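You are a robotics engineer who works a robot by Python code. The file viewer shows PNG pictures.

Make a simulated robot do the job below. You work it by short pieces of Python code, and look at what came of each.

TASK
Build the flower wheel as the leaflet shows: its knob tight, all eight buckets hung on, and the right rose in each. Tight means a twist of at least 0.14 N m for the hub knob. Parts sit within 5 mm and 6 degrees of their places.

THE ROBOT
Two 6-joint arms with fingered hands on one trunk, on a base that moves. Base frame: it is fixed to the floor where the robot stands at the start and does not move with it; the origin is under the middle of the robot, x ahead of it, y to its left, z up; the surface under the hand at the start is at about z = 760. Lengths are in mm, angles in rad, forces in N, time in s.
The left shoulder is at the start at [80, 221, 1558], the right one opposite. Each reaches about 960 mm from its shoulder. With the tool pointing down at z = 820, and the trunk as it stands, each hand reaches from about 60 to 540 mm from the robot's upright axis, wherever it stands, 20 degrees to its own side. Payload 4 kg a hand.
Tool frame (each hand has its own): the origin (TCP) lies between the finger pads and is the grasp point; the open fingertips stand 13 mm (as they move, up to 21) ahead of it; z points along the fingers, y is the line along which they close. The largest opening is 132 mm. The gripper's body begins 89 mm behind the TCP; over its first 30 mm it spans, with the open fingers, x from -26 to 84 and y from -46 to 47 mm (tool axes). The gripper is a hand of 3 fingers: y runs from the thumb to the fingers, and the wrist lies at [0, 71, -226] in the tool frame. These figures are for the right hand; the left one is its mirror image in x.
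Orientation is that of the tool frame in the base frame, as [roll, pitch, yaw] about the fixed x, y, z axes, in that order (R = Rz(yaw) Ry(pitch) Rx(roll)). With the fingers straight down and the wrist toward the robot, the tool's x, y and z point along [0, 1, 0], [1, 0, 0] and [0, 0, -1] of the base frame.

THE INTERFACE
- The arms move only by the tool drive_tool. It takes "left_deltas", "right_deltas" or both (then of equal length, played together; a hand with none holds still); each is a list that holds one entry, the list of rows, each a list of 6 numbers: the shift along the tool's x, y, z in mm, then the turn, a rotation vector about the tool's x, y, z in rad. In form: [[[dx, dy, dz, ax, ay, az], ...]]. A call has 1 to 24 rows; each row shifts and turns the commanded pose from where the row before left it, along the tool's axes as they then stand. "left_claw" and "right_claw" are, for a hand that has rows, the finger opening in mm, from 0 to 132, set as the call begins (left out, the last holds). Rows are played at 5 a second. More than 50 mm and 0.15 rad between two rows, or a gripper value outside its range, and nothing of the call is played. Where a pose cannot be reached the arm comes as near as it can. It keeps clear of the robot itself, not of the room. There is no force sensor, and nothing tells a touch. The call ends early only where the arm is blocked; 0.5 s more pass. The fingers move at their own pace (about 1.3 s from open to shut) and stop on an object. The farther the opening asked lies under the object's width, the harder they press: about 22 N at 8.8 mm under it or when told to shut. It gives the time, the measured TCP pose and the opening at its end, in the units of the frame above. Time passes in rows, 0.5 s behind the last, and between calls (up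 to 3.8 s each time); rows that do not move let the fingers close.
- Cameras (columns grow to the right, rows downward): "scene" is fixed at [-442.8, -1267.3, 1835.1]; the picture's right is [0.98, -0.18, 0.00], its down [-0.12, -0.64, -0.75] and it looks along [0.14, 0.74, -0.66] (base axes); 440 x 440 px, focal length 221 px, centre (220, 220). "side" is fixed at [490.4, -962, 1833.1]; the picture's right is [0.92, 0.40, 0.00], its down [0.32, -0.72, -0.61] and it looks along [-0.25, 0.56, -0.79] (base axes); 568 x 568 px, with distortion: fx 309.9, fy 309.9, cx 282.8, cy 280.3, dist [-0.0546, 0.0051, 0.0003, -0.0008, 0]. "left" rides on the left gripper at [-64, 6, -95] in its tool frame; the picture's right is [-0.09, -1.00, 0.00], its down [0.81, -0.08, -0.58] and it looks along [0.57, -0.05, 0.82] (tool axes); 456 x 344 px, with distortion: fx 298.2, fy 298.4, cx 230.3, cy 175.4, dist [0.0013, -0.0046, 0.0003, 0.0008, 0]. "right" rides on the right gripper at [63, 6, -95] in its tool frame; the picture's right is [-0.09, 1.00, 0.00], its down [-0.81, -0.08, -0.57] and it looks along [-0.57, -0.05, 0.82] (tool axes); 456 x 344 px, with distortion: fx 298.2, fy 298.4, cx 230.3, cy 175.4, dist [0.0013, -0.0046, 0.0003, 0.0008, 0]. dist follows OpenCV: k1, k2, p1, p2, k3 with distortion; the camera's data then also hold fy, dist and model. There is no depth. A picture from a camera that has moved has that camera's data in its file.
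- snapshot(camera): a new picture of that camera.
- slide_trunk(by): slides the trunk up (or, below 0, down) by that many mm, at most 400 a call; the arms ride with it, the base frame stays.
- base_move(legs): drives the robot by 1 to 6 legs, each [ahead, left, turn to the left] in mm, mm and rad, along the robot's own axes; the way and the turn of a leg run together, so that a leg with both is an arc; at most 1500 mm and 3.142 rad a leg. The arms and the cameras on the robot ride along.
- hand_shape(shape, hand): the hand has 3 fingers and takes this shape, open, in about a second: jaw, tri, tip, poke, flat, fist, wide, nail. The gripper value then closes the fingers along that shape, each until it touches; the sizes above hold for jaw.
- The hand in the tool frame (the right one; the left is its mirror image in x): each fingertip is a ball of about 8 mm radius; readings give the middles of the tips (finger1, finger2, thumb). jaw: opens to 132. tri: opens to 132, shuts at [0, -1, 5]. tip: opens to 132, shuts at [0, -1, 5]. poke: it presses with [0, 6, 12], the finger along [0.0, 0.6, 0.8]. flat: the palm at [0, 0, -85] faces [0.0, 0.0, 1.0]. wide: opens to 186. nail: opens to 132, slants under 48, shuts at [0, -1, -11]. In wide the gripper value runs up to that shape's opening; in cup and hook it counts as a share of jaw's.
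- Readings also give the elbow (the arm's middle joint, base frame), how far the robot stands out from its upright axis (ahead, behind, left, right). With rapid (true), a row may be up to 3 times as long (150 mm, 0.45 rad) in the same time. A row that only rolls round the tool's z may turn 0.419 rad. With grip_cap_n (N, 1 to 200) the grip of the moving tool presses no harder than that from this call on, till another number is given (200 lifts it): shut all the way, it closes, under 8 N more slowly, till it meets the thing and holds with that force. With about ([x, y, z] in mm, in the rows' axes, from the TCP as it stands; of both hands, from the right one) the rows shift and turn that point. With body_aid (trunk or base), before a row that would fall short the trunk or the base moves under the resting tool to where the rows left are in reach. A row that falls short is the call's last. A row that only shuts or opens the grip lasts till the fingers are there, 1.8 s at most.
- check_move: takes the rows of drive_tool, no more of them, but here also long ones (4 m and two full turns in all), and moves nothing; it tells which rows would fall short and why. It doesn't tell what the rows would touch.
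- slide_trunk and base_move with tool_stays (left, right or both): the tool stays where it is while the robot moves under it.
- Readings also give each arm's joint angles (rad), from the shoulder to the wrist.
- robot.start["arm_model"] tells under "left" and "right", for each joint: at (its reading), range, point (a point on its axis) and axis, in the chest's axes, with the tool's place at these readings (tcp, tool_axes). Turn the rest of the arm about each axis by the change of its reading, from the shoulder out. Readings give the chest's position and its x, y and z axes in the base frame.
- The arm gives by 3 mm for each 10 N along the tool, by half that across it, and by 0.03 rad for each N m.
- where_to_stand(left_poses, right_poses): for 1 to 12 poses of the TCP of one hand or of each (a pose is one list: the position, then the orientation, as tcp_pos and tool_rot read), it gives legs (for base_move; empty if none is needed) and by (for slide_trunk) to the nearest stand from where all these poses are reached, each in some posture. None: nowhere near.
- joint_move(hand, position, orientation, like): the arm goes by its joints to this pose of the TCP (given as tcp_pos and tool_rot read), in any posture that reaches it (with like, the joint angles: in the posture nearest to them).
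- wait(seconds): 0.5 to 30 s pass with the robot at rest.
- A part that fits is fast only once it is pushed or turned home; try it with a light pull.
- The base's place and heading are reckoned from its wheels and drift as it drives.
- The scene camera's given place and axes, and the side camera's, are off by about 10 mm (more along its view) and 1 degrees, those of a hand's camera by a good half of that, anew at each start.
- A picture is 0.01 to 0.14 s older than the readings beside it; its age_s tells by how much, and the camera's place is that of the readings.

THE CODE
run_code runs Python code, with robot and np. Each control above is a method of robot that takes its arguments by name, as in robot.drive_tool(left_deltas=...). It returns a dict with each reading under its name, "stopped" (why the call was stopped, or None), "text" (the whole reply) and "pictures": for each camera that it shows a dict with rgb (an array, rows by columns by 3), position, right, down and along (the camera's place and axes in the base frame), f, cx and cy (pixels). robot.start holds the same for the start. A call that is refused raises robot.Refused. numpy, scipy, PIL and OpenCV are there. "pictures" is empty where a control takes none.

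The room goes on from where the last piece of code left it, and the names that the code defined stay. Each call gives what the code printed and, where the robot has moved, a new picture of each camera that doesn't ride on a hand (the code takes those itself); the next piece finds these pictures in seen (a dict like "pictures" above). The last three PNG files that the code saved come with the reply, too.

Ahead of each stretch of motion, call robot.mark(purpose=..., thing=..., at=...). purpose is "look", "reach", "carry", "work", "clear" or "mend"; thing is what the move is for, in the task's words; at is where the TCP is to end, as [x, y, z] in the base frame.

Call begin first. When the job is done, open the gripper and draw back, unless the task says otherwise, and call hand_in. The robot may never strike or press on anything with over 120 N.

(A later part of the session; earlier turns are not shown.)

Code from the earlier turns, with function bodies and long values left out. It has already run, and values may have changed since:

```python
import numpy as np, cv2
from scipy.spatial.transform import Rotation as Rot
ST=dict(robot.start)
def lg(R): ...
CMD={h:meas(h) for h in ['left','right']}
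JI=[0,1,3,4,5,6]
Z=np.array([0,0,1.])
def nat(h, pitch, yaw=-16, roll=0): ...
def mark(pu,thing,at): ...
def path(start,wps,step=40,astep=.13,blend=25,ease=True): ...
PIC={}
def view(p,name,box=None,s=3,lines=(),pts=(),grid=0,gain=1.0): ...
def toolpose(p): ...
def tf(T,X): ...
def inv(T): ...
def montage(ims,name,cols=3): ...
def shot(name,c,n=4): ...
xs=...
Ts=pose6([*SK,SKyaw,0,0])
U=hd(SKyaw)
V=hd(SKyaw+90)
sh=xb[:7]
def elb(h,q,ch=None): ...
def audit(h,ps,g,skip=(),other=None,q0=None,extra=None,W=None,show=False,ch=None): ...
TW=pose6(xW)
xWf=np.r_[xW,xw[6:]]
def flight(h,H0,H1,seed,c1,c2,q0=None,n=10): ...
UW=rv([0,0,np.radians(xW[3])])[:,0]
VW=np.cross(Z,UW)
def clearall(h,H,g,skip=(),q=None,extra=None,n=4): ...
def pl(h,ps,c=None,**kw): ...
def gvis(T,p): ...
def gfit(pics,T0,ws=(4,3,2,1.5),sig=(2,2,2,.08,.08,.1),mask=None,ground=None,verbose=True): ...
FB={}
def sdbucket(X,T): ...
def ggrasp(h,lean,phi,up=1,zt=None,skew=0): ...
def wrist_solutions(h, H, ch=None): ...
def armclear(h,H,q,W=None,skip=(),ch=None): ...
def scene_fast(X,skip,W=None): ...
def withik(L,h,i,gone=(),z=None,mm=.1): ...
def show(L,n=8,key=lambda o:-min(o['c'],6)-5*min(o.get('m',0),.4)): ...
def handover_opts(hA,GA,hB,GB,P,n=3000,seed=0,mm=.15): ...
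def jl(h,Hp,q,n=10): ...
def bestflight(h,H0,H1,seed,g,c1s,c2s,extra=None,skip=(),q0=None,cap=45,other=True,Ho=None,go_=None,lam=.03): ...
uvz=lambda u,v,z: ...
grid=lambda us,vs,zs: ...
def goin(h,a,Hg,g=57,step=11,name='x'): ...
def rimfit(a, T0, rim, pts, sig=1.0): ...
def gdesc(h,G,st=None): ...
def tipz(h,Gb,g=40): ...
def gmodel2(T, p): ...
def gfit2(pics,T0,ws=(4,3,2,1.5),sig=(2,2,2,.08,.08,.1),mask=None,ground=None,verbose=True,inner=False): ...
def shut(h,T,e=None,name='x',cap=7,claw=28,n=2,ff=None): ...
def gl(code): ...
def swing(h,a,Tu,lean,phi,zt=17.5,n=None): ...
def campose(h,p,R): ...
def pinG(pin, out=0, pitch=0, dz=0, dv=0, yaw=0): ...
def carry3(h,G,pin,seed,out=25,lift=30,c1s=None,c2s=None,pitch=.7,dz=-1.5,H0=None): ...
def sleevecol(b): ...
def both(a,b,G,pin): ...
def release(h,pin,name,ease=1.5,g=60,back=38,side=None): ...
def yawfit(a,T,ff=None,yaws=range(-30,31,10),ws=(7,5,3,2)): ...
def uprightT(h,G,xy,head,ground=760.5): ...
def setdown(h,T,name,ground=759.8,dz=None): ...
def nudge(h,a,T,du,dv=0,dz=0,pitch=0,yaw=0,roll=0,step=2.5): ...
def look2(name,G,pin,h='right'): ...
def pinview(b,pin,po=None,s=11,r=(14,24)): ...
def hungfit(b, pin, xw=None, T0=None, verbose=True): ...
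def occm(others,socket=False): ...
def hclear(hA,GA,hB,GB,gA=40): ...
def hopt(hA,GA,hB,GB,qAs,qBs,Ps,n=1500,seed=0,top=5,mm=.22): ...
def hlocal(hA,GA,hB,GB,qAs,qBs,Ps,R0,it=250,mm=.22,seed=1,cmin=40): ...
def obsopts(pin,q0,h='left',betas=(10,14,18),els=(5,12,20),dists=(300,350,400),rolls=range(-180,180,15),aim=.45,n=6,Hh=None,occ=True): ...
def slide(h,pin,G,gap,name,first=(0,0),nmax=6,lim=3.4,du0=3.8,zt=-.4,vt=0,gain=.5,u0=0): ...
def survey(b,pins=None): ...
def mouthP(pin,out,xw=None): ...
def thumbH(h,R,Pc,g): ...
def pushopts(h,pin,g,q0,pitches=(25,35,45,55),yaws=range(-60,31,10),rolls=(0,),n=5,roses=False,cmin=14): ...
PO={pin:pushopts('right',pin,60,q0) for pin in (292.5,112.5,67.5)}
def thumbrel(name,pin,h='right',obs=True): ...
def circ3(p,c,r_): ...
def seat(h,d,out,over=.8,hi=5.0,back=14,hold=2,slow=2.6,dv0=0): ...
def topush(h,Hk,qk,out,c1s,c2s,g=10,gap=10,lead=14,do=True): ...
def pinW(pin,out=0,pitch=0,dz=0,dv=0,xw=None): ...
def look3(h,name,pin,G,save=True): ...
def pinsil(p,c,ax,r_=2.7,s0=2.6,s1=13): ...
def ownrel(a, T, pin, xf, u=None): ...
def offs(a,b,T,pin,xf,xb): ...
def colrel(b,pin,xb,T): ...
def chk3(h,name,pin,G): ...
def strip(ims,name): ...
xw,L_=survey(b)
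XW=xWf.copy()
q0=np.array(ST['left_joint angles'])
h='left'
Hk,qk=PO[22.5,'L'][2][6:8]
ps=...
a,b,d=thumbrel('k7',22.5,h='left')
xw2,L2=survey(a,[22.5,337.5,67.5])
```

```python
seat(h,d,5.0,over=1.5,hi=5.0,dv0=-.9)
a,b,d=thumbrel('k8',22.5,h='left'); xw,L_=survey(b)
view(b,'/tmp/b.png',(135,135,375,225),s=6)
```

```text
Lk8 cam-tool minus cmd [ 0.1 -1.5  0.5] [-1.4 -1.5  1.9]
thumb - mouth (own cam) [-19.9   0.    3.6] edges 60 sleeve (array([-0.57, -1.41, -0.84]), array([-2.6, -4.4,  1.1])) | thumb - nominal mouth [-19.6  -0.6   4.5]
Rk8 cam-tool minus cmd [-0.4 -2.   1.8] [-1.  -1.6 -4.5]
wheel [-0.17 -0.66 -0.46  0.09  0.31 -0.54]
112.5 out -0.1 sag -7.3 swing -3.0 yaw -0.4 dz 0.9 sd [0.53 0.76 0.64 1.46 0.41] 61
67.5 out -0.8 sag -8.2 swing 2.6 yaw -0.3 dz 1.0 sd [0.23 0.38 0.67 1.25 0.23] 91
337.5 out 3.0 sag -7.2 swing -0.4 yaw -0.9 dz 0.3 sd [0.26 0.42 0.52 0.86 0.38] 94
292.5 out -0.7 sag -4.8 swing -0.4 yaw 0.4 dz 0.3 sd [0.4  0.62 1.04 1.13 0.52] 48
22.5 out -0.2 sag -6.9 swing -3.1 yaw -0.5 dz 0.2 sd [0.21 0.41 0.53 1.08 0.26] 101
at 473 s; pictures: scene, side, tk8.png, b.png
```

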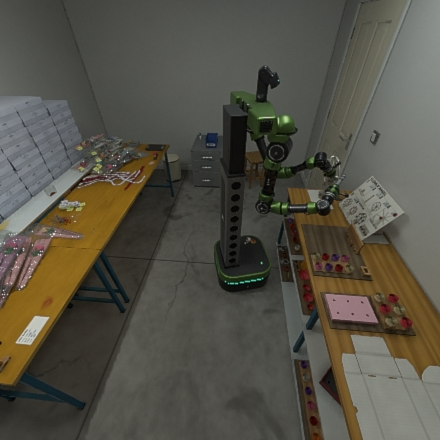

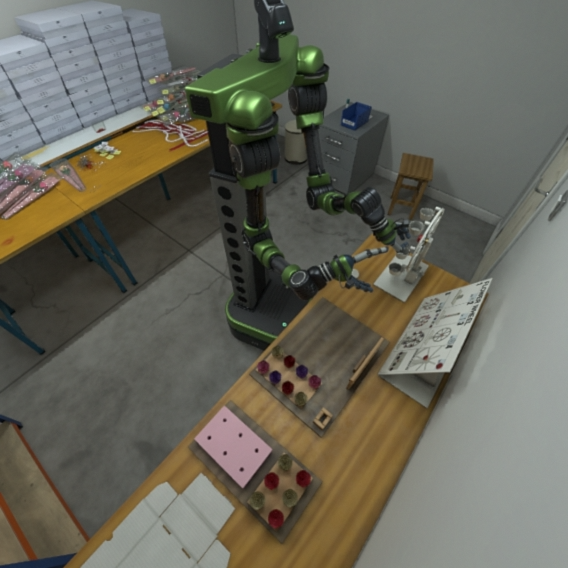

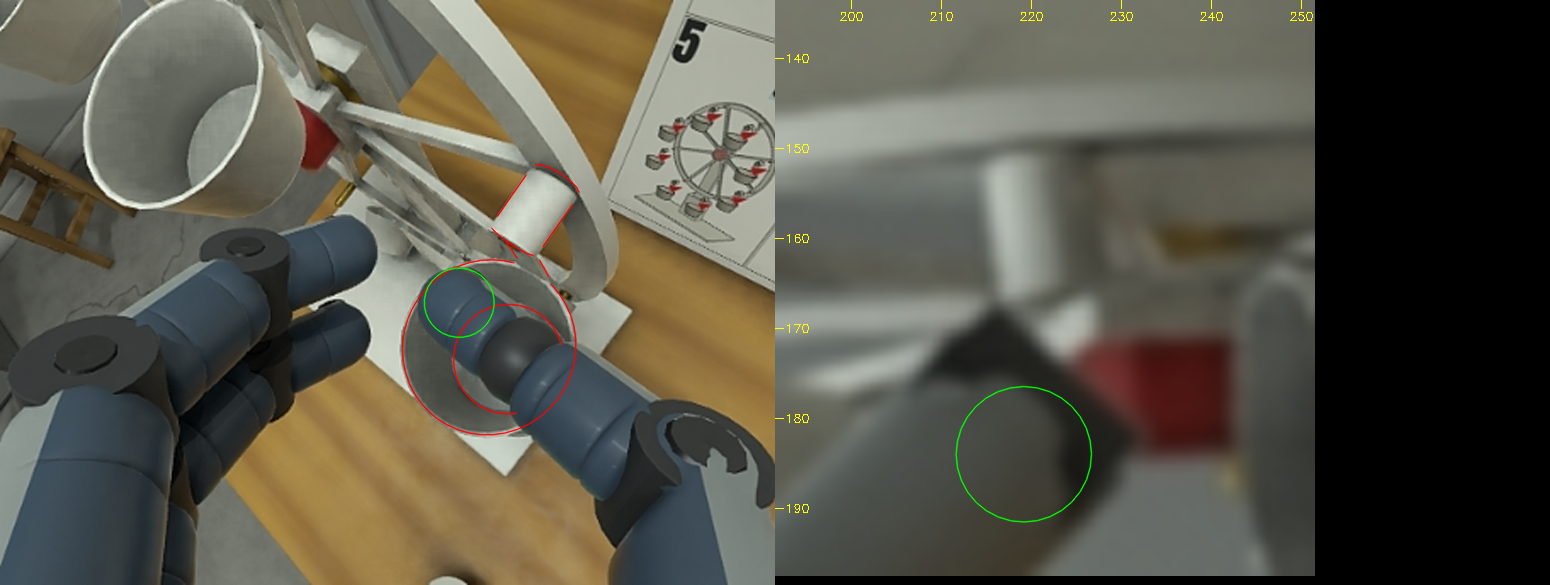

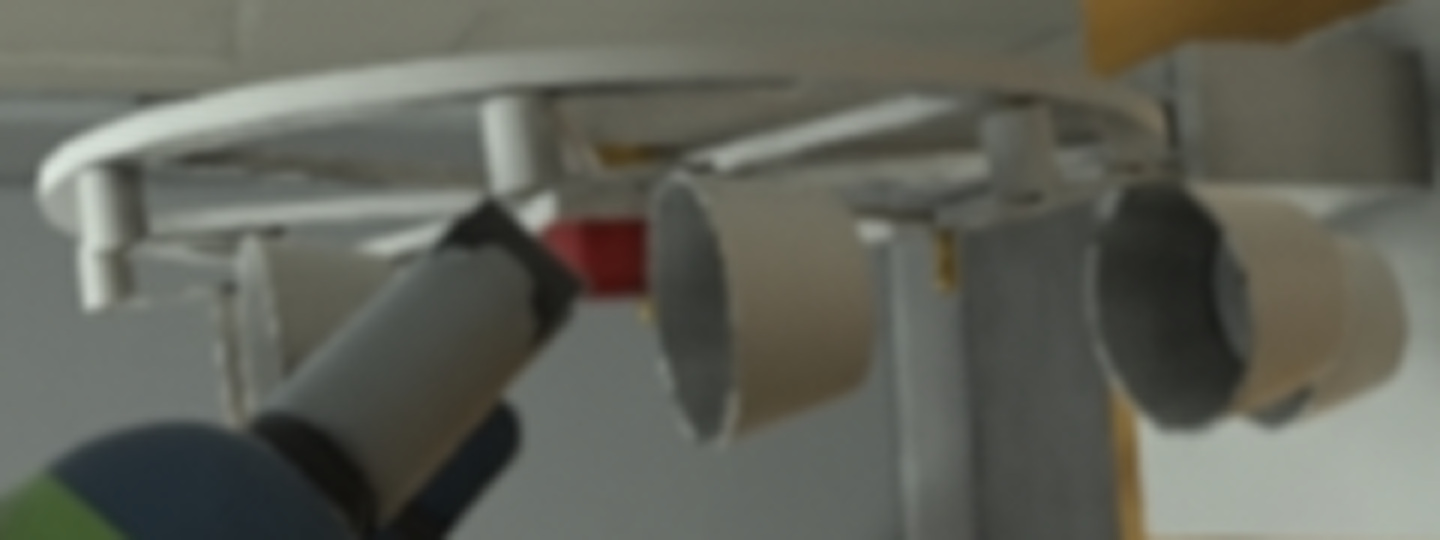

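```python
s=shot('S900','side'); c=shot('C900','scene')
view(s,'/tmp/s900.png',box=(150,60,450,330),s=4)
view(c,'/tmp/c900.png',box=(170,100,400,300),s=5)
a=shot('L900','left'); b=shot('R900','right')
montage([view(a,None,s=2),view(b,None,s=2)],'/tmp/h900.png',2)
```

```text
L900 cam-tool minus cmd [ 0.1 -1.5  0.5] [-1.4 -1.5  1.9]
R900 cam-tool minus cmd [-0.4 -2.   1.8] [-1.  -1.6 -4.5]
at 473 s; pictures: s900.png, c900.png, h900.png
```

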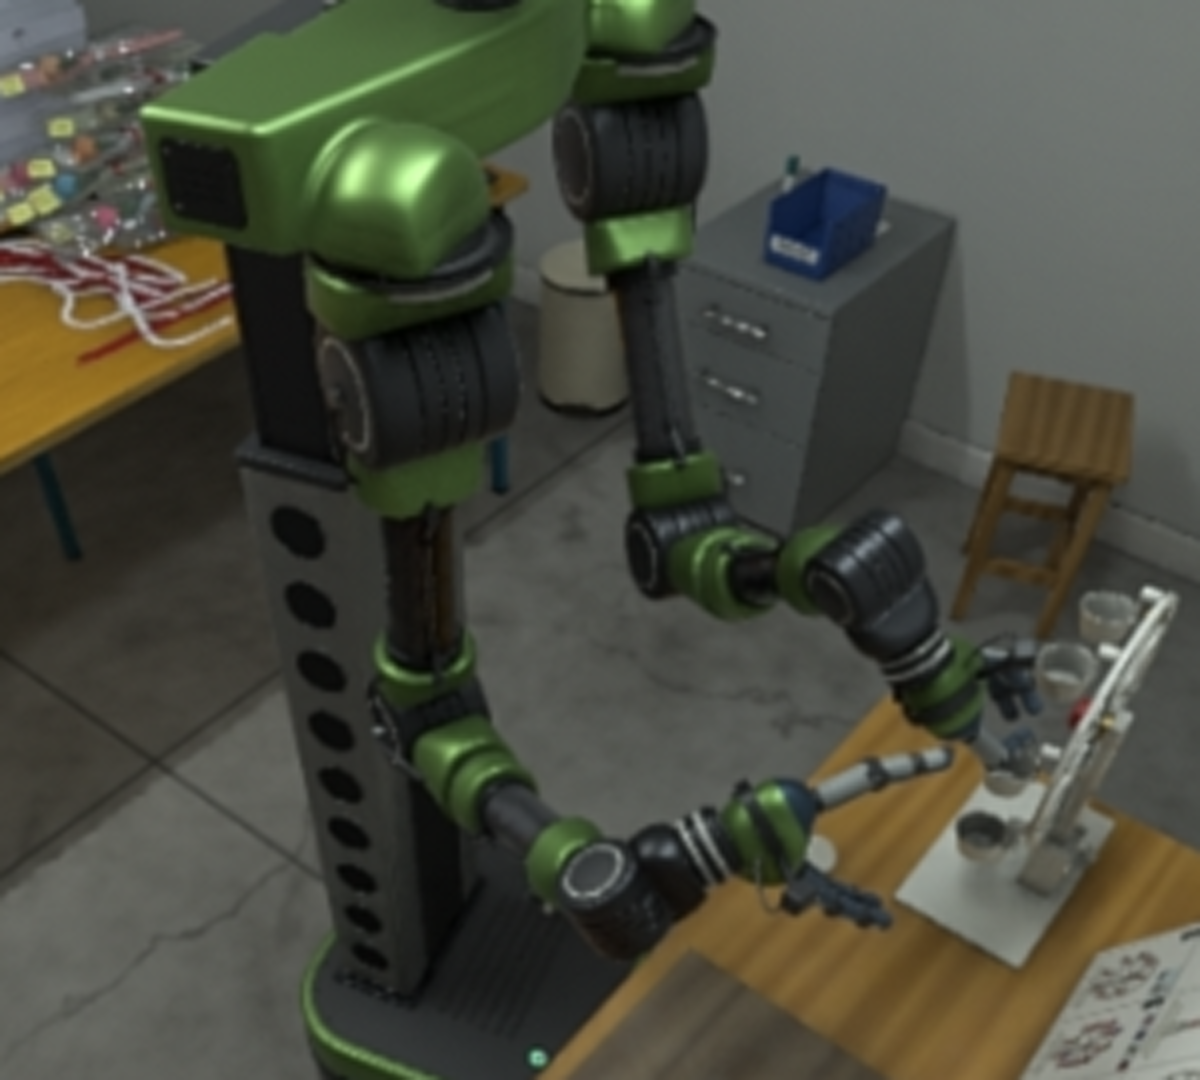

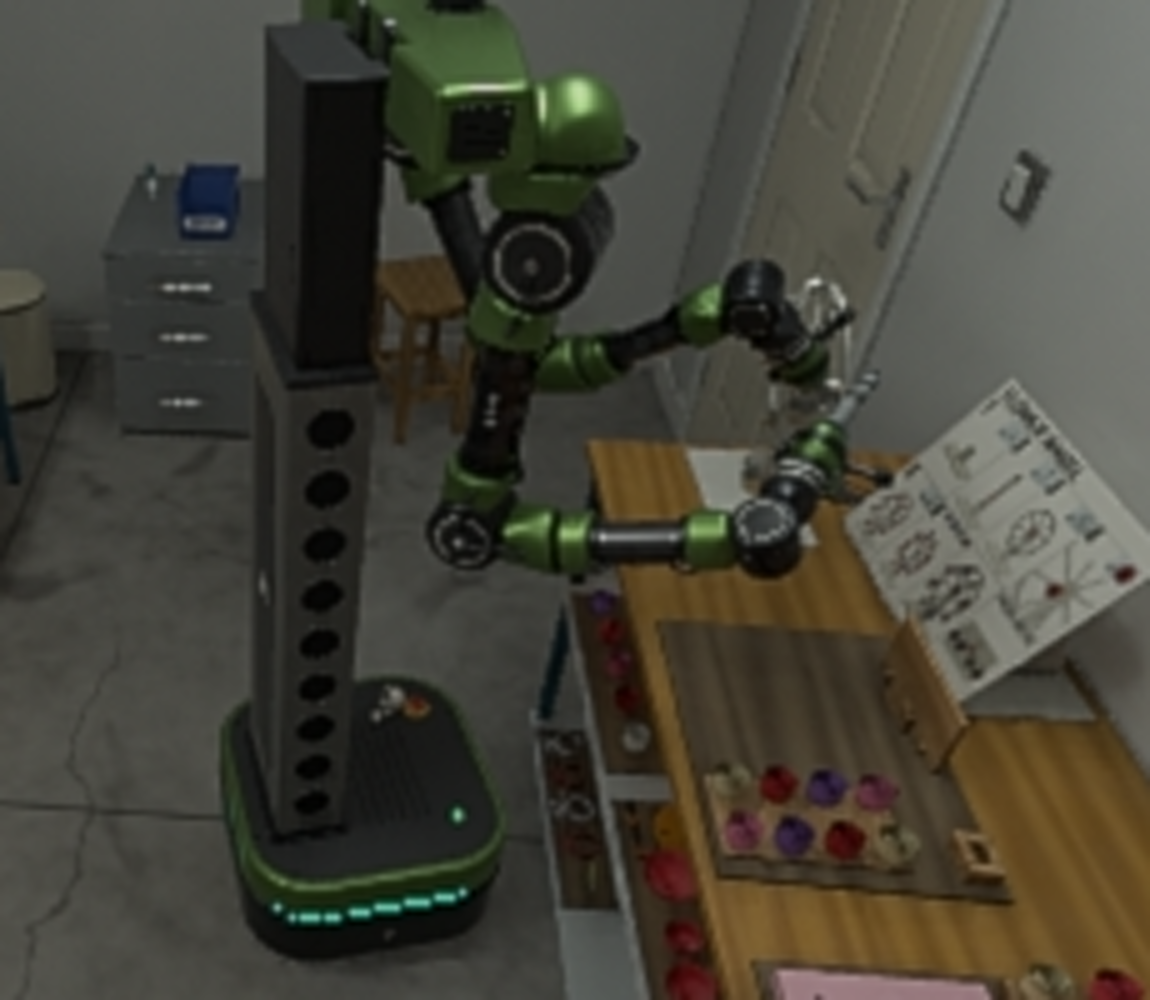

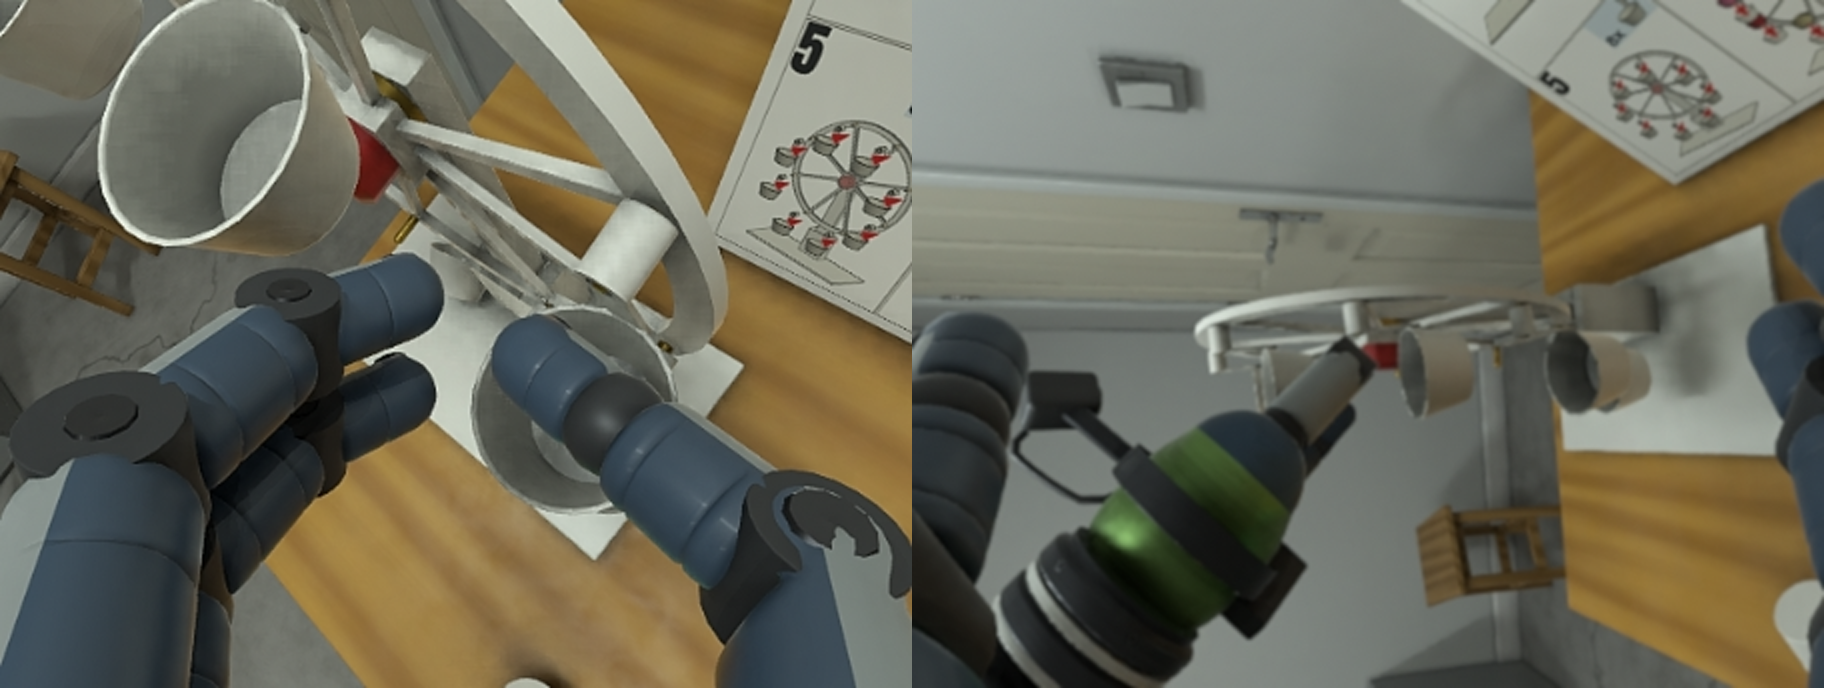

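```python
print(sh, list(PO.keys()))
print(ST['left_joint angles'], CMD['left'][0])
qL=np.array(ST['left_joint angles'])
o=pushopts('left',337.5,10,qL,pitches=(25,35,45),yaws=range(0,61,10),rolls=(0,15,30),n=8)
print(UW,VW,U,V)
for i in FB: print(i,FB[i][0].round(1),FB[i][1][:,2].round(2),FB[i][1][:,0].round(2))
```

```text
[24.919 29.143 17.897 55.46  24.817 41.777  6.413] [292.5, 112.5, 67.5, (292.5, 10), (292.5, 24), (292.5, 40), (112.5, 10), (67.5, 10), (22.5, 'L'), (337.5, 'L'), (112.5, 'L')]
[-0.787, 0.419, 0.0, 1.824, -0.405, -1.541, 2.098] [ 585.626  -60.498 1048.621]
[ 0.963 -0.268 -0.   ] [ 0.268  0.963 -0.   ] [ 0.963 -0.268  0.   ] [0.268 0.963 0.   ]
2 [451.6 -65.3 798.1] [-0.62  0.1  -0.78] [-0.63 -0.66  0.42]
3 [564.3 185.5 779. ] [0.17 0.94 0.28] [ 0.65  0.11 -0.76]
4 [619.1 200.5 799.2] [-0.35 -0.54 -0.76] [-0.93  0.13  0.34]
5 [663.5  90.3 782.2] [ 0.9  -0.1   0.42] [ 0.38 -0.3  -0.88]
6 [636.  -21.5 785.2] [ 0.69 -0.7   0.21] [ 0.66  0.47 -0.59]
7 [ 616.7 -117.2  780.3] [ 0.82 -0.54  0.2 ] [ 0.54  0.6  -0.59]
1 [121.8 145.5 280.4] [-1.   -0.01 -0.02] [ 0.02 -0.94 -0.34]
at 473 s; pictures: none, as the robot has not moved
```

```python
for o in PO[337.5,'L'][:5]: print(round(o[0],2),o[1:6],o[6][0].round(),o[7][JI].round(2))
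o=pushopts('left',337.5,10,qL,pitches=(15,20,25,30,35),yaws=range(-20,61,10),rolls=(-15,0,15,30),n=8,cmin=9)
```

```text
0.87 (25, 20, 0, 12, 'h337.5') [601. -62. 944.] [-0.75  0.11  1.73 -0.54 -0.7   2.41]
337.5 0.38 (35, 20, 0, 11, 'h22.5') [601. -62. 945.] [-0.71  0.16  1.78 -0.31 -0.86  2.32]
337.5 0.43 (30, 20, 0, 12, 'h22.5') [601. -62. 945.] [-0.73  0.13  1.76 -0.42 -0.78  2.36]
337.5 0.48 (35, 30, 0, 10, 'h22.5') [599. -64. 945.] [-0.77  0.22  1.69 -0.56 -0.93  2.59]
337.5 0.54 (35, 10, 0, 11, 'h22.5') [603. -61. 945.] [-0.64  0.11  1.83 -0.02 -0.83  2.01]
337.5 0.54 (30, 10, 0, 12, 'h337.5') [603. -61. 945.] [-0.66  0.08  1.82 -0.08 -0.73  2.01]
337.5 0.54 (30, 30, 0, 11, 'h22.5') [599. -64. 945.] [-0.79  0.2   1.67 -0.68 -0.88  2.63]
337.5 0.54 (25, 20, 0, 12, 'h337.5') [601. -62. 944.] [-0.75  0.11  1.73 -0.54 -0.7   2.41]
337.5 0.63 (25, 30, 0, 12, 'h22.5') [599. -64. 944.] [-0.81  0.19  1.63 -0.8  -0.82  2.69]
at 473 s; pictures: none, as the robot has not moved
```

```python
k=o[1]; Hk,qk=k[6],k[7]
ps=topush('left',Hk,qk,3,grid((-50,-80,-110),(0,),(10,-10)),grid((-30,-60,-90),(0,),(10,30)))
Q=audit('left',ps,10,show=True)
```

```text
[(array([-110.,    0.,  -10.]), array([-60.,   0.,  30.]), np.float64(32.8), 175, np.float64(0.47)), (array([-110.,    0.,  -10.]), array([-60.,   0.,  10.]), np.float64(31.0), 177, np.float64(0.48))]
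left n 10 ikerr 0.000 margin 0.48 step 0.16 clear 10 h337.5 @8 hands 88 elbow 80 q [-0.75  0.1   1.8  -0.43 -0.79  2.37]
0 [ 569.  -56. 1046.] [-0.8   0.36  1.89 -0.4  -1.49  2.11] 22 h22.5 88 111
1 [ 542.  -48. 1038.] [-0.82  0.23  2.02 -0.41 -1.4   2.15] 22 h22.5 116 92
2 [ 523.  -42. 1020.] [-0.84  0.11  2.09 -0.42 -1.27  2.2 ] 30 h22.5 143 82
3 [524. -42. 995.] [-0.84  0.04  2.06 -0.43 -1.1   2.26] 34 h22.5 156 80
4 [541. -46. 972.] [-0.81  0.03  1.98 -0.43 -0.97  2.32] 24 h22.5 154 81
5 [563. -52. 954.] [-0.78  0.06  1.89 -0.44 -0.86  2.36] 16 h22.5 143 84
6 [570. -54. 950.] [-0.77  0.07  1.86 -0.44 -0.82  2.37] 16 h22.5 140 85
7 [578. -56. 947.] [-0.76  0.08  1.83 -0.44 -0.8   2.38] 16 h22.5 137 86
8 [586. -58. 945.] [-0.75  0.1   1.8  -0.43 -0.79  2.37] 10 h337.5 134 88
9 [586. -58. 945.] [-0.75  0.1   1.8  -0.43 -0.79  2.37] 10 h337.5 134 88
left n 10 ikerr 0.000 margin 0.48 step 0.16 clear 10 h337.5 @8 hands 88 elbow 80 q [-0.75  0.1   1.8  -0.43 -0.79  2.37]
at 473 s; pictures: none, as the robot has not moved
```

```python
mark('mend','bucket',ps[-1][0]); pl('left',ps,10)
a,b,d=thumbrel('p337a',337.5,'left')
```

```text
left t 474.8 pos [586.9 -57.6 944.3] err [ 0.631  0.606 -0.49 ] rot err [ 0.001 -0.004 -0.002] gap 11.2 q [-0.752  0.091  0.     1.812 -0.436 -0.792  2.368]
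Lp337a cam-tool minus cmd [ 1.3 -0.6  0.4] [ 2.8 -1.3 -0.2]
thumb - mouth (own cam) [-15.1  -1.9   2. ] edges 44 sleeve (array([-3.64,  2.01,  3.52]), array([ 2.7, -7.7,  2.1])) | thumb - nominal mouth [-18.6  -0.8   6.3]
Rp337a cam-tool minus cmd [-0.1 -1.9  1.7] [-1.2 -1.3 -4.6]
at 475 s; pictures: scene, side, tp337a.png
```

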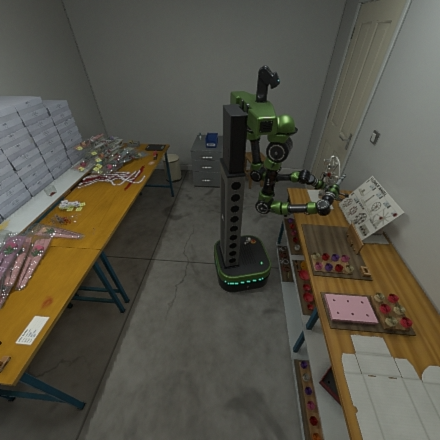

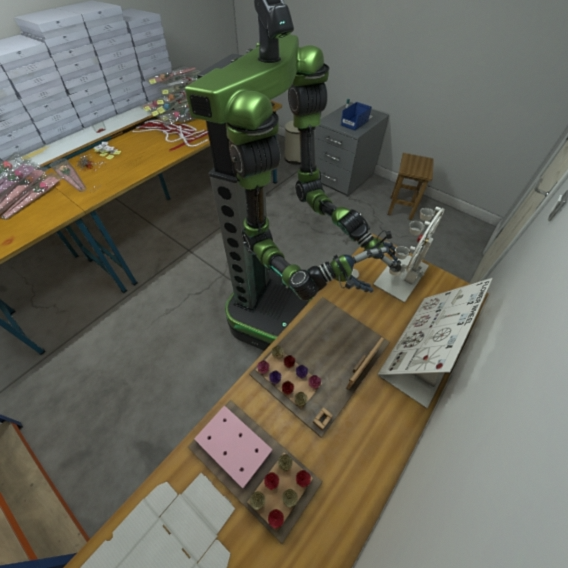

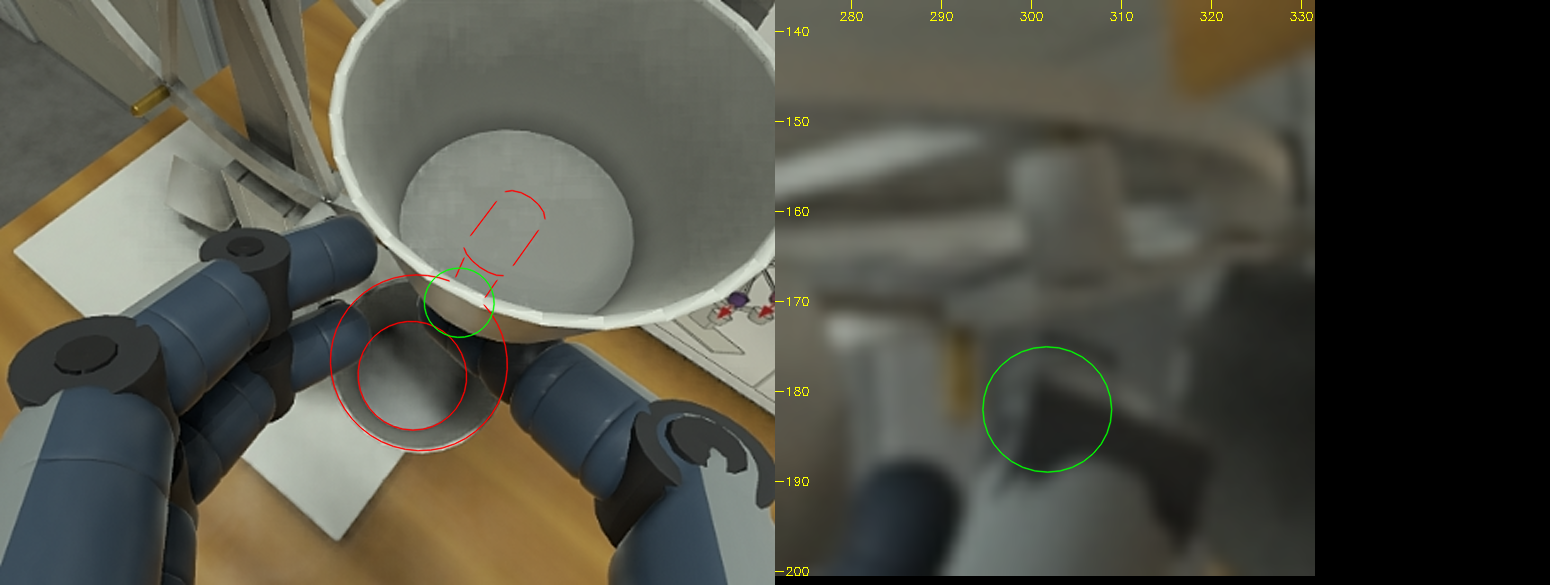

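```python
b0=b
seat('left',np.array([-15.6,-.8,5.6]),3,over=1.0,hi=5,back=16)
a=shot('Lp337b','left'); b=shot('Rp337b','right')
strip([view(b0,None,(270,130,340,200),s=9,grid=10),view(b,None,(270,130,340,200),s=9,grid=10),view(a,None,s=1.8)],'/tmp/p337b.png')
```

```text
Lp337b cam-tool minus cmd [-0.7 -2.   0.5] [ 3.7 -3.6 -2.4]
Rp337b cam-tool minus cmd [-0.4 -1.8  1.9] [-1.2 -1.6 -4.5]
at 477 s; pictures: scene, side
```

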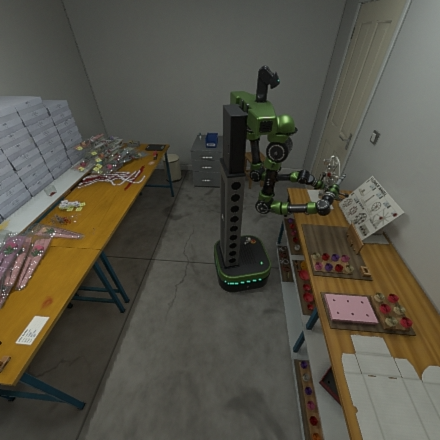

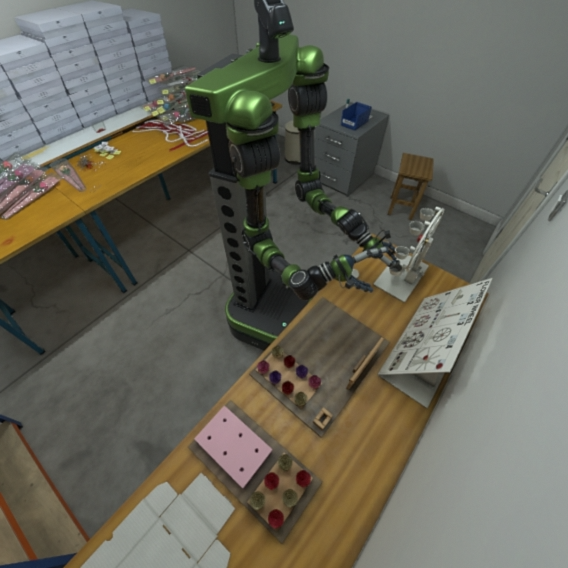

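View /tmp/p337b.png

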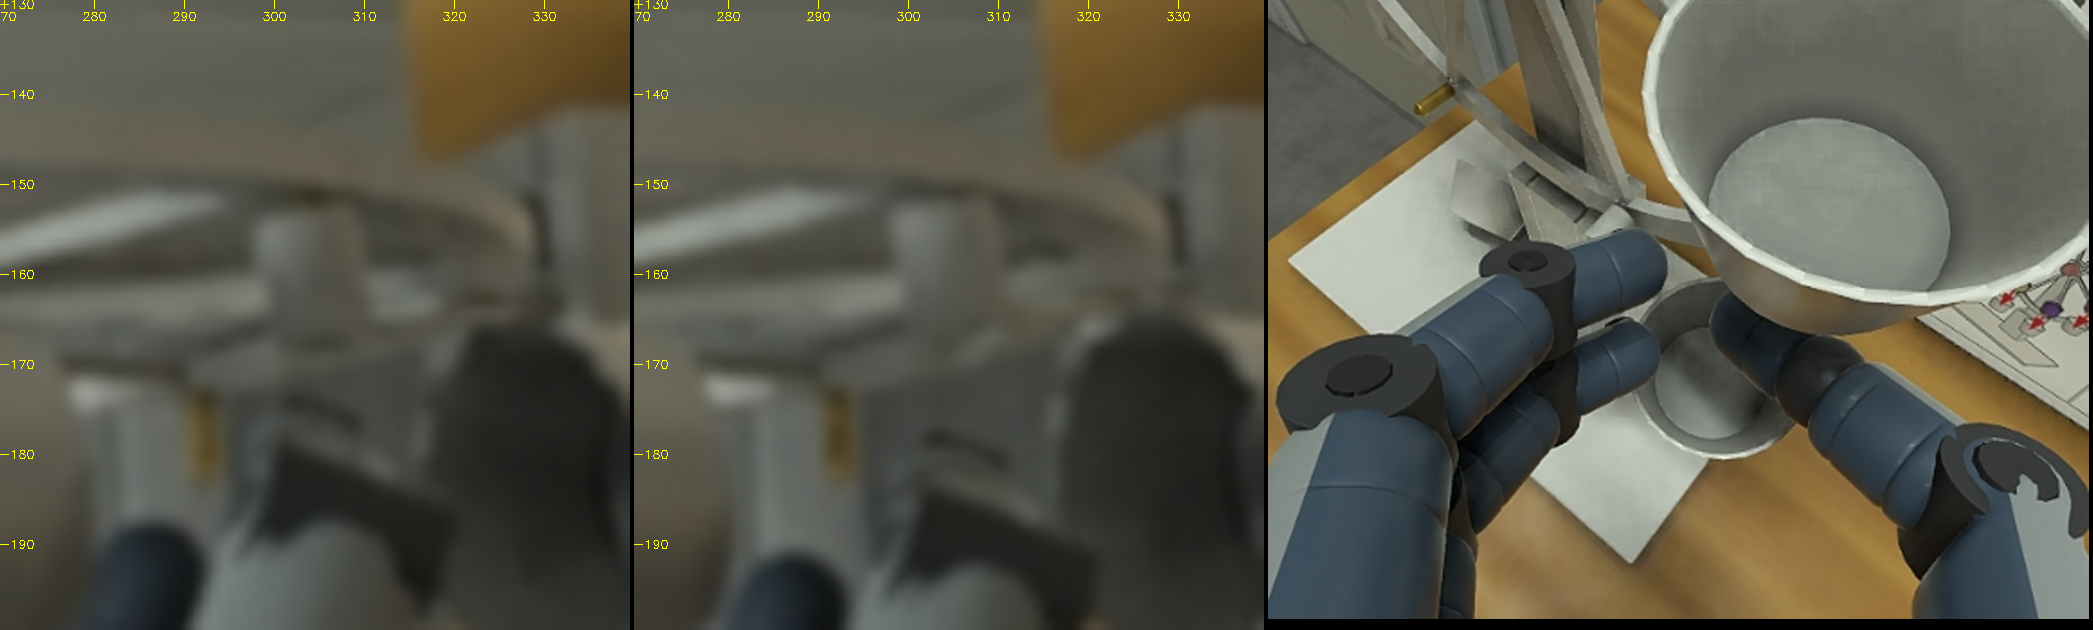

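```python
UVZ=np.c_[UW,VW,Z]
print('TW',(TW[0]@UVZ).round(1),'Ts',(Ts[0]@UVZ).round(1),'plate top',tf(Ts,(0,0,-70.2))[2].round(1), 'F5',(FB[5][0]@UVZ).round(1),(FB[5][1].T@UVZ).round(2))
print('plate corners',[(tf(Ts,(x,y,-70))@UVZ).round() for x in (xs[10],xs[9]) for y in (xs[12],xs[11])])
for pt in (22,27,32):
  for yw in (-40,-30,-20):
    R=nat('left',pt,yw,0); H=thumbH('left',R,uvz(618.5,234,787.5),66)
    qs_=[q for q in wrist_solutions('left',H) if q[5]<0]
    print(pt,yw,H[0].round(),clearall('left',H,66,n=4),[(q[JI].round(2).tolist(),round(elb('left',q)),round(armclear('left',H,q)[0])) for q in qs_])
```

```text
TW [631.9 211.8 990.6] Ts [648.9 211.9 835.6] plate top 765.4 F5 [614.9 265.  782.2] [[ 0.44 -0.19 -0.88]
 [-0.05  0.97 -0.24]
 [ 0.89  0.15  0.42]]
plate corners [array([534.,  82., 766.]), array([534., 342., 766.]), array([683.,  83., 766.]), array([683., 342., 766.])]
22 -40 [683.  94. 789.] [('socket', 1.7, [-0.0, -41.0, 4.0]), ('plate', 2.8, [12.0, 41.0, 4.0]), ('b5', 4.3, [-0.0, -41.0, 4.0]), ('table', 7.7, [12.0, 41.0, 4.0])] [([0.13, 0.41, 0.82, 1.3, -1.47, -0.07], 235, 73)]
22 -30 [676.  97. 789.] [('socket', 1.8, [-0.0, -41.0, 4.0]), ('plate', 2.8, [12.0, 41.0, 4.0]), ('b5', 4.2, [-0.0, -41.0, 4.0]), ('table', 7.7, [12.0, 41.0, 4.0])] [([0.09, 0.26, 1.04, 1.34, -1.29, 0.05], 189, 62)]
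22 -20 [669. 100. 789.] [('socket', 1.9, [-0.0, -41.0, 4.0]), ('plate', 2.8, [12.0, 41.0, 4.0]), ('b5', 4.1, [-0.0, -41.0, 4.0]), ('table', 7.7, [12.0, 41.0, 4.0])] [([0.04, 0.15, 1.19, 1.36, -1.09, 0.15], 153, 58)]
27 -40 [683.  94. 789.] [('socket', 1.7, [-0.0, -41.0, 4.0]), ('plate', 3.1, [12.0, 41.0, 4.0]), ('b5', 4.2, [-0.0, -41.0, 4.0]), ('table', 8.1, [12.0, 41.0, 4.0])] [([0.11, 0.4, 0.9, 1.23, -1.47, 0.06], 231, 88)]
27 -30 [676.  97. 789.] [('socket', 1.8, [-0.0, -41.0, 4.0]), ('plate', 3.1, [12.0, 41.0, 4.0]), ('b5', 4.2, [-0.0, -41.0, 4.0]), ('table', 8.1, [12.0, 41.0, 4.0])] [([0.08, 0.26, 1.1, 1.25, -1.31, 0.19], 189, 79)]
27 -20 [669. 100. 789.] [('socket', 1.9, [-0.0, -41.0, 4.0]), ('plate', 3.1, [12.0, 41.0, 4.0]), ('b5', 4.1, [-0.0, -41.0, 4.0]), ('table', 8.1, [12.0, 41.0, 4.0])] [([0.03, 0.16, 1.24, 1.26, -1.11, 0.3], 154, 76)]
32 -40 [683.  93. 790.] [('socket', 1.8, [-0.0, -41.0, 4.0]), ('plate', 3.6, [12.0, 41.0, 4.0]), ('b5', 4.2, [-0.0, -41.0, 4.0]), ('table', 8.6, [12.0, 41.0, 4.0])] [([0.1, 0.4, 0.95, 1.16, -1.49, 0.18], 230, 98)]
32 -30 [676.  97. 790.] [('socket', 1.8, [-0.0, -41.0, 4.0]), ('plate', 3.6, [12.0, 41.0, 4.0]), ('b5', 4.1, [-0.0, -41.0, 4.0]), ('table', 8.6, [12.0, 41.0, 4.0])] [([0.07, 0.27, 1.14, 1.18, -1.33, 0.31], 190, 96)]
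32 -20 [670. 100. 790.] [('socket', 1.9, [-0.0, -41.0, 4.0]), ('plate', 3.6, [12.0, 41.0, 4.0]), ('b5', 4.1, [-0.0, -41.0, 4.0]), ('table', 8.6, [12.0, 41.0, 4.0])] [([0.03, 0.17, 1.27, 1.17, -1.14, 0.44], 157, 94)]
at 477 s; pictures: none, as the robot has not moved
```

```python
R5=nat('left',27,-28,0); Hs5=thumbH('left',R5,uvz(618,234,787.5),66); q5=[q for q in wrist_solutions('left',Hs5) if q[5]<0][0]
Ha=(Hs5[0]-R5[:,2]*55,R5)
H0=(CMD['left'][0]-UW*45+Z*3,CMD['left'][1])
c1,c2=bestflight('left',H0,Ha,q5,66,grid((-50,-90),(0,40),(0,-20)),grid((-40,-80,-120),(0,20),(10,40)))
ps=path(CMD['left'],[H0]+flight('left',H0,Ha,q5,c1,c2),step=36,astep=.14,blend=14)
Q=audit('left',ps,66,show=True)
Q=audit('left',ps[:4],10)
```

```text
[(array([-50.,  -0.,   0.]), array([-80.,   0.,  40.]), np.float64(45.3), 268, np.float64(0.31)), (array([-90.,  40., -20.]), array([-40.,  20.,  40.]), np.float64(46.0), 275, np.float64(0.3))]
0 [563. -51. 946.] [-0.77  0.04  1.87 -0.46 -0.81  2.39] 24 h337.5 145 83
1 [536. -42. 947.] [-0.8  -0.03  1.96 -0.44 -0.85  2.36] 30 h337.5 158 81
2 [526. -32. 943.] [-0.76 -0.07  2.02 -0.27 -0.9   2.16] 31 h337.5 171 82
3 [522. -13. 934.] [-0.69 -0.11  2.07 -0.09 -0.96  1.93] 33 h337.5 194 83
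4 [525.  13. 918.] [-0.57 -0.14  2.09  0.11 -1.02  1.68] 43 h337.5 227 82
5 [534.  41. 903.] [-0.44 -0.16  2.08  0.3  -1.08  1.45] 62 h337.5 261 79
6 [546.  67. 885.] [-0.3  -0.16  2.03  0.48 -1.14  1.23] 51 h292.5 294 76
7 [562.  90. 867.] [-0.16 -0.13  1.95  0.65 -1.19  1.01] 45 h292.5 325 77
8 [582. 109. 848.] [-0.03 -0.09  1.83  0.84 -1.25  0.78] 48 h292.5 354 87
9 [604. 121. 831.] [ 0.07 -0.02  1.66  1.02 -1.3   0.56] 49 plate 377 106
10 [624. 122. 819.] [ 0.13  0.06  1.47  1.17 -1.35  0.37] 34 plate 390 131
11 [631. 121. 814.] [ 0.14  0.1   1.39  1.22 -1.37  0.3 ] 28 plate 394 142
left n 12 ikerr 0.000 margin 0.48 step 0.25 clear 24 h337.5 @0 hands 145 elbow 76 q [ 0.14  0.1   1.39  1.22 -1.37  0.3 ]
left n 4 ikerr 0.000 margin 0.50 step 0.23 clear 23 h22.5 @0 hands 145 elbow 81 q [-0.69 -0.11  2.07 -0.09 -0.96  1.93]
at 477 s; pictures: none, as the robot has not moved
```

```python
print([clearall('left',CMD['left'],g,n=2) for g in (25,45,66)])
assert min(clearall('left',CMD['left'],g,n=1)[0][1] for g in (25,45,66))>7
mark('mend','bucket',Ha[0]); pl('left',ps,66)
a5=shot('Lf5a','left')
T5=gfit([a5],FB[5],ws=(6,4,3,2),sig=(3,3,3,.1,.1,.1),mask=occm([],True)); print((T5[0]@UVZ).round(1),(T5[1].T@UVZ).round(2))
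sk=[(tf(Ts,np.array([(-20,-27,z),(20,-27,z),(20,27,z),(-20,27,z),(-20,-27,z)])),(0,255,0)) for z in (-70,0)]
montage([view(a5,None,s=2.2),view(a5,None,s=2.2,lines=gvis(T5,a5)+sk)],'/tmp/f5a.png',2)
```

```text
[[('h337.5', 9.9, [-0.0, -20.0, 4.0]), ('wheel', 13.2, [-0.0, -20.0, 4.0])], [('h337.5', 7.4, [-0.0, -30.0, 4.0]), ('wheel', 10.9, [-0.0, -30.0, 4.0])], [('h337.5', 9.4, [-0.0, -41.0, 4.0]), ('wheel', 13.2, [-0.0, -41.0, 4.0])]]
left t 480.4 pos [630.5 120.9 815. ] err [-0.745 -0.043  0.715] rot err [ 0.001 -0.005 -0.002] gap 65.3 q [ 0.143  0.089  0.     1.403  1.227 -1.37   0.3  ]
Lf5a cam-tool minus cmd [-1.4  0.3  0.5] [ 0.5 -3.7 -0.3]
fit [ 1.264 -1.142 -2.392 -0.006 -0.005 -0.005] 
 sd [0.274 0.212 0.358 0.006 0.003 0.009] [('Lf5a', 99, 0.37)]
[616.5 264.2 779.8] [[ 0.45 -0.19 -0.87]
 [-0.06  0.97 -0.24]
 [ 0.89  0.16  0.42]]
at 480 s; pictures: scene, side
```

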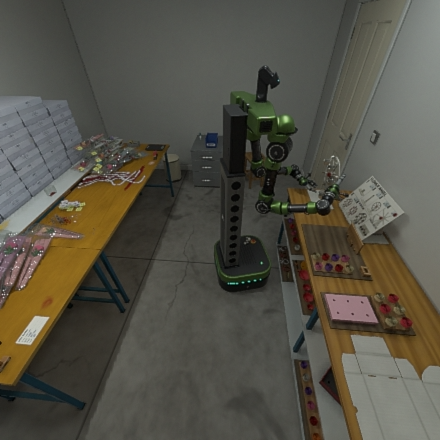

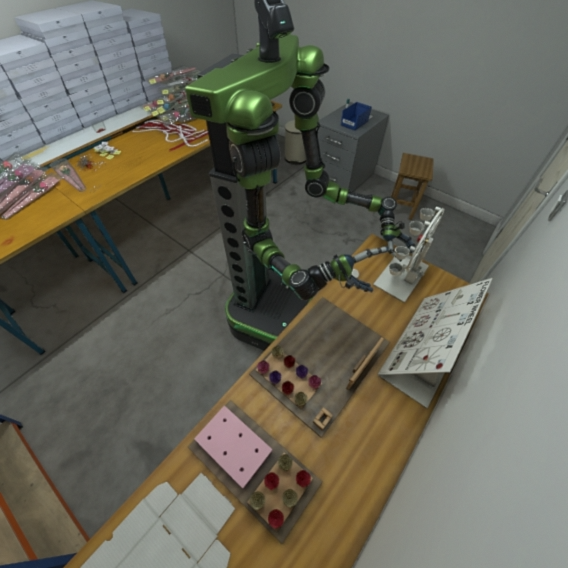

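View /tmp/f5a.png

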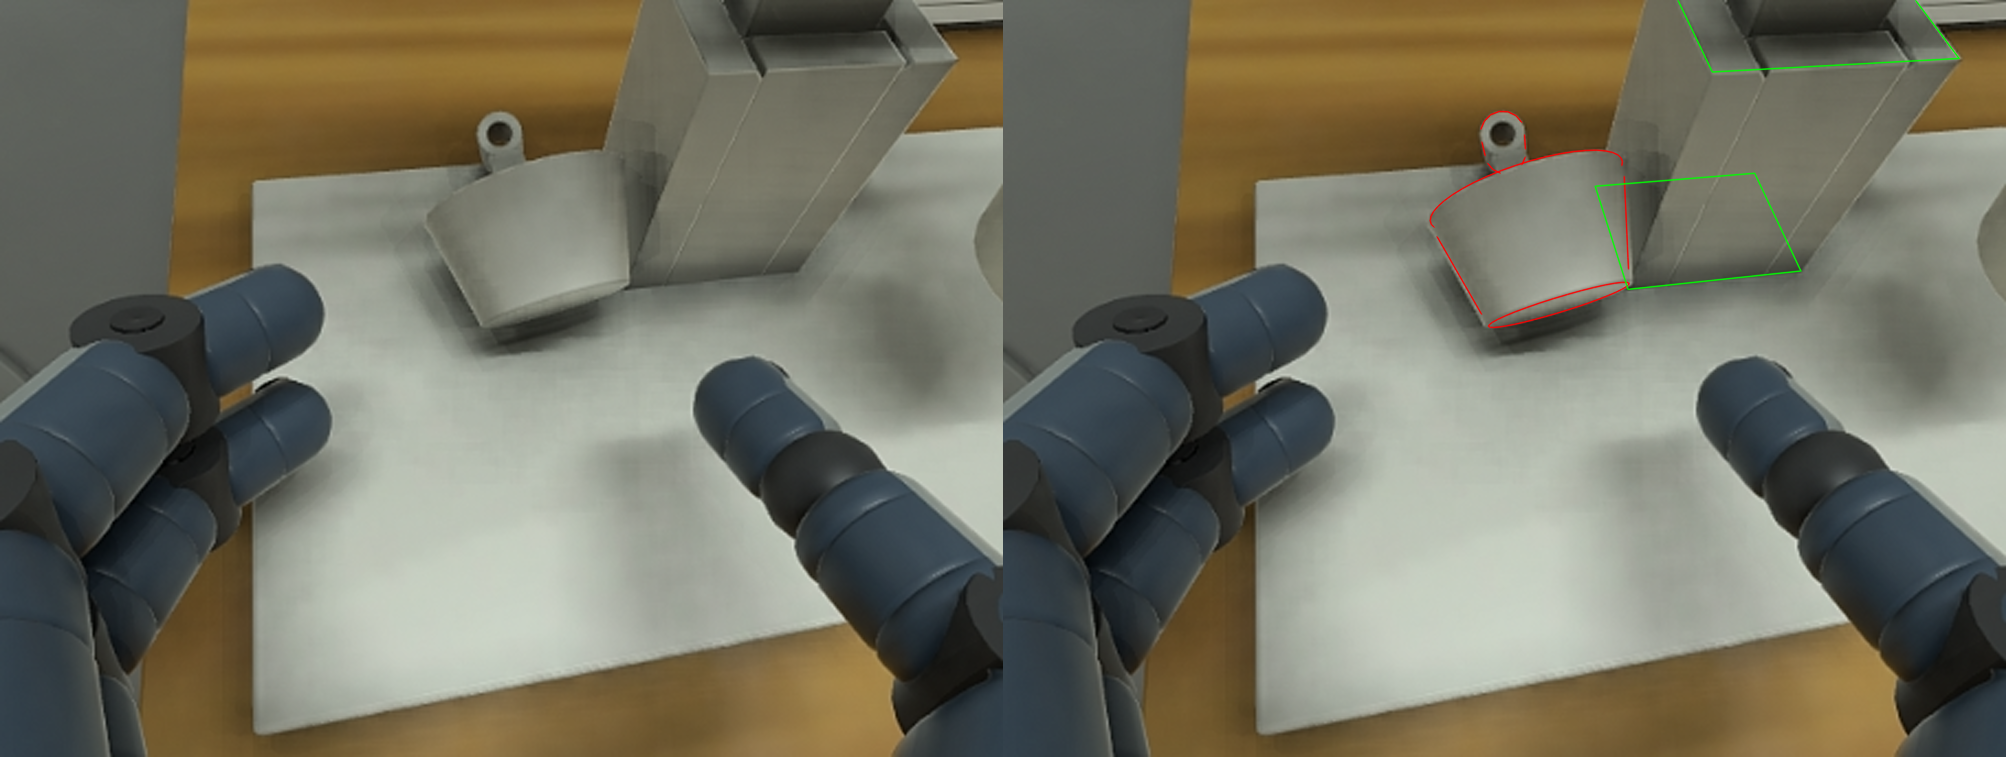

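```python
Hs5=thumbH('left',R5,uvz(619,233,787.3),66)
mark('mend','bucket',Hs5[0])
pl('left',path(CMD['left'],[Hs5],step=13),66)
a5=shot('Lf5b','left'); th=tf(toolpose(a5),np.array(ST['left_fingertips'])); print((th@UVZ).round(1))
T5=gfit([a5,PIC['Lf5a']],FB[5],ws=(6,4,3,2),sig=(3,3,3,.1,.1,.1),mask=occm([],True),ground=765.4); print((T5[0]@UVZ).round(1),(T5[1].T@UVZ).round(2)); print('tips in bucket',tf(inv(T5),th).round(1))
view(a5,'/tmp/f5b.png',s=2.4,lines=gvis(T5,a5)+sk+[circ3(a5,th[2],8)])
```

```text
left t 482.2 pos [673.6  97.7 791. ] err [-1.609  0.996  1.884] rot err [ 0.    -0.004  0.001] gap 65.3 q [ 0.075  0.225  0.     1.155  1.255 -1.269  0.215]
Lf5b cam-tool minus cmd [-0.1 -0.9  0.2] [ 0.1 -4.5 -1.6]
[[643.1 311.1 798.3]
 [631.9 314.1 776.2]
 [619.5 232.1 787.3]]
fit [ 0.686 -1.148 -1.478 -0.007 -0.006  0.001] 
 sd [0.156 0.122 0.228 0.004 0.002 0.005] [('Lf5b', 85, 0.48), ('Lf5a', 94, 0.52)]
[615.9 264.  780.7] [[ 0.45 -0.19 -0.87]
 [-0.06  0.97 -0.24]
 [ 0.89  0.16  0.42]]
tips in bucket [[-11.9  39.9  39.2]
 [  1.8  48.7  20.3]
 [  1.7 -32.7   0.9]]
at 482 s; pictures: scene, side, f5b.png
```

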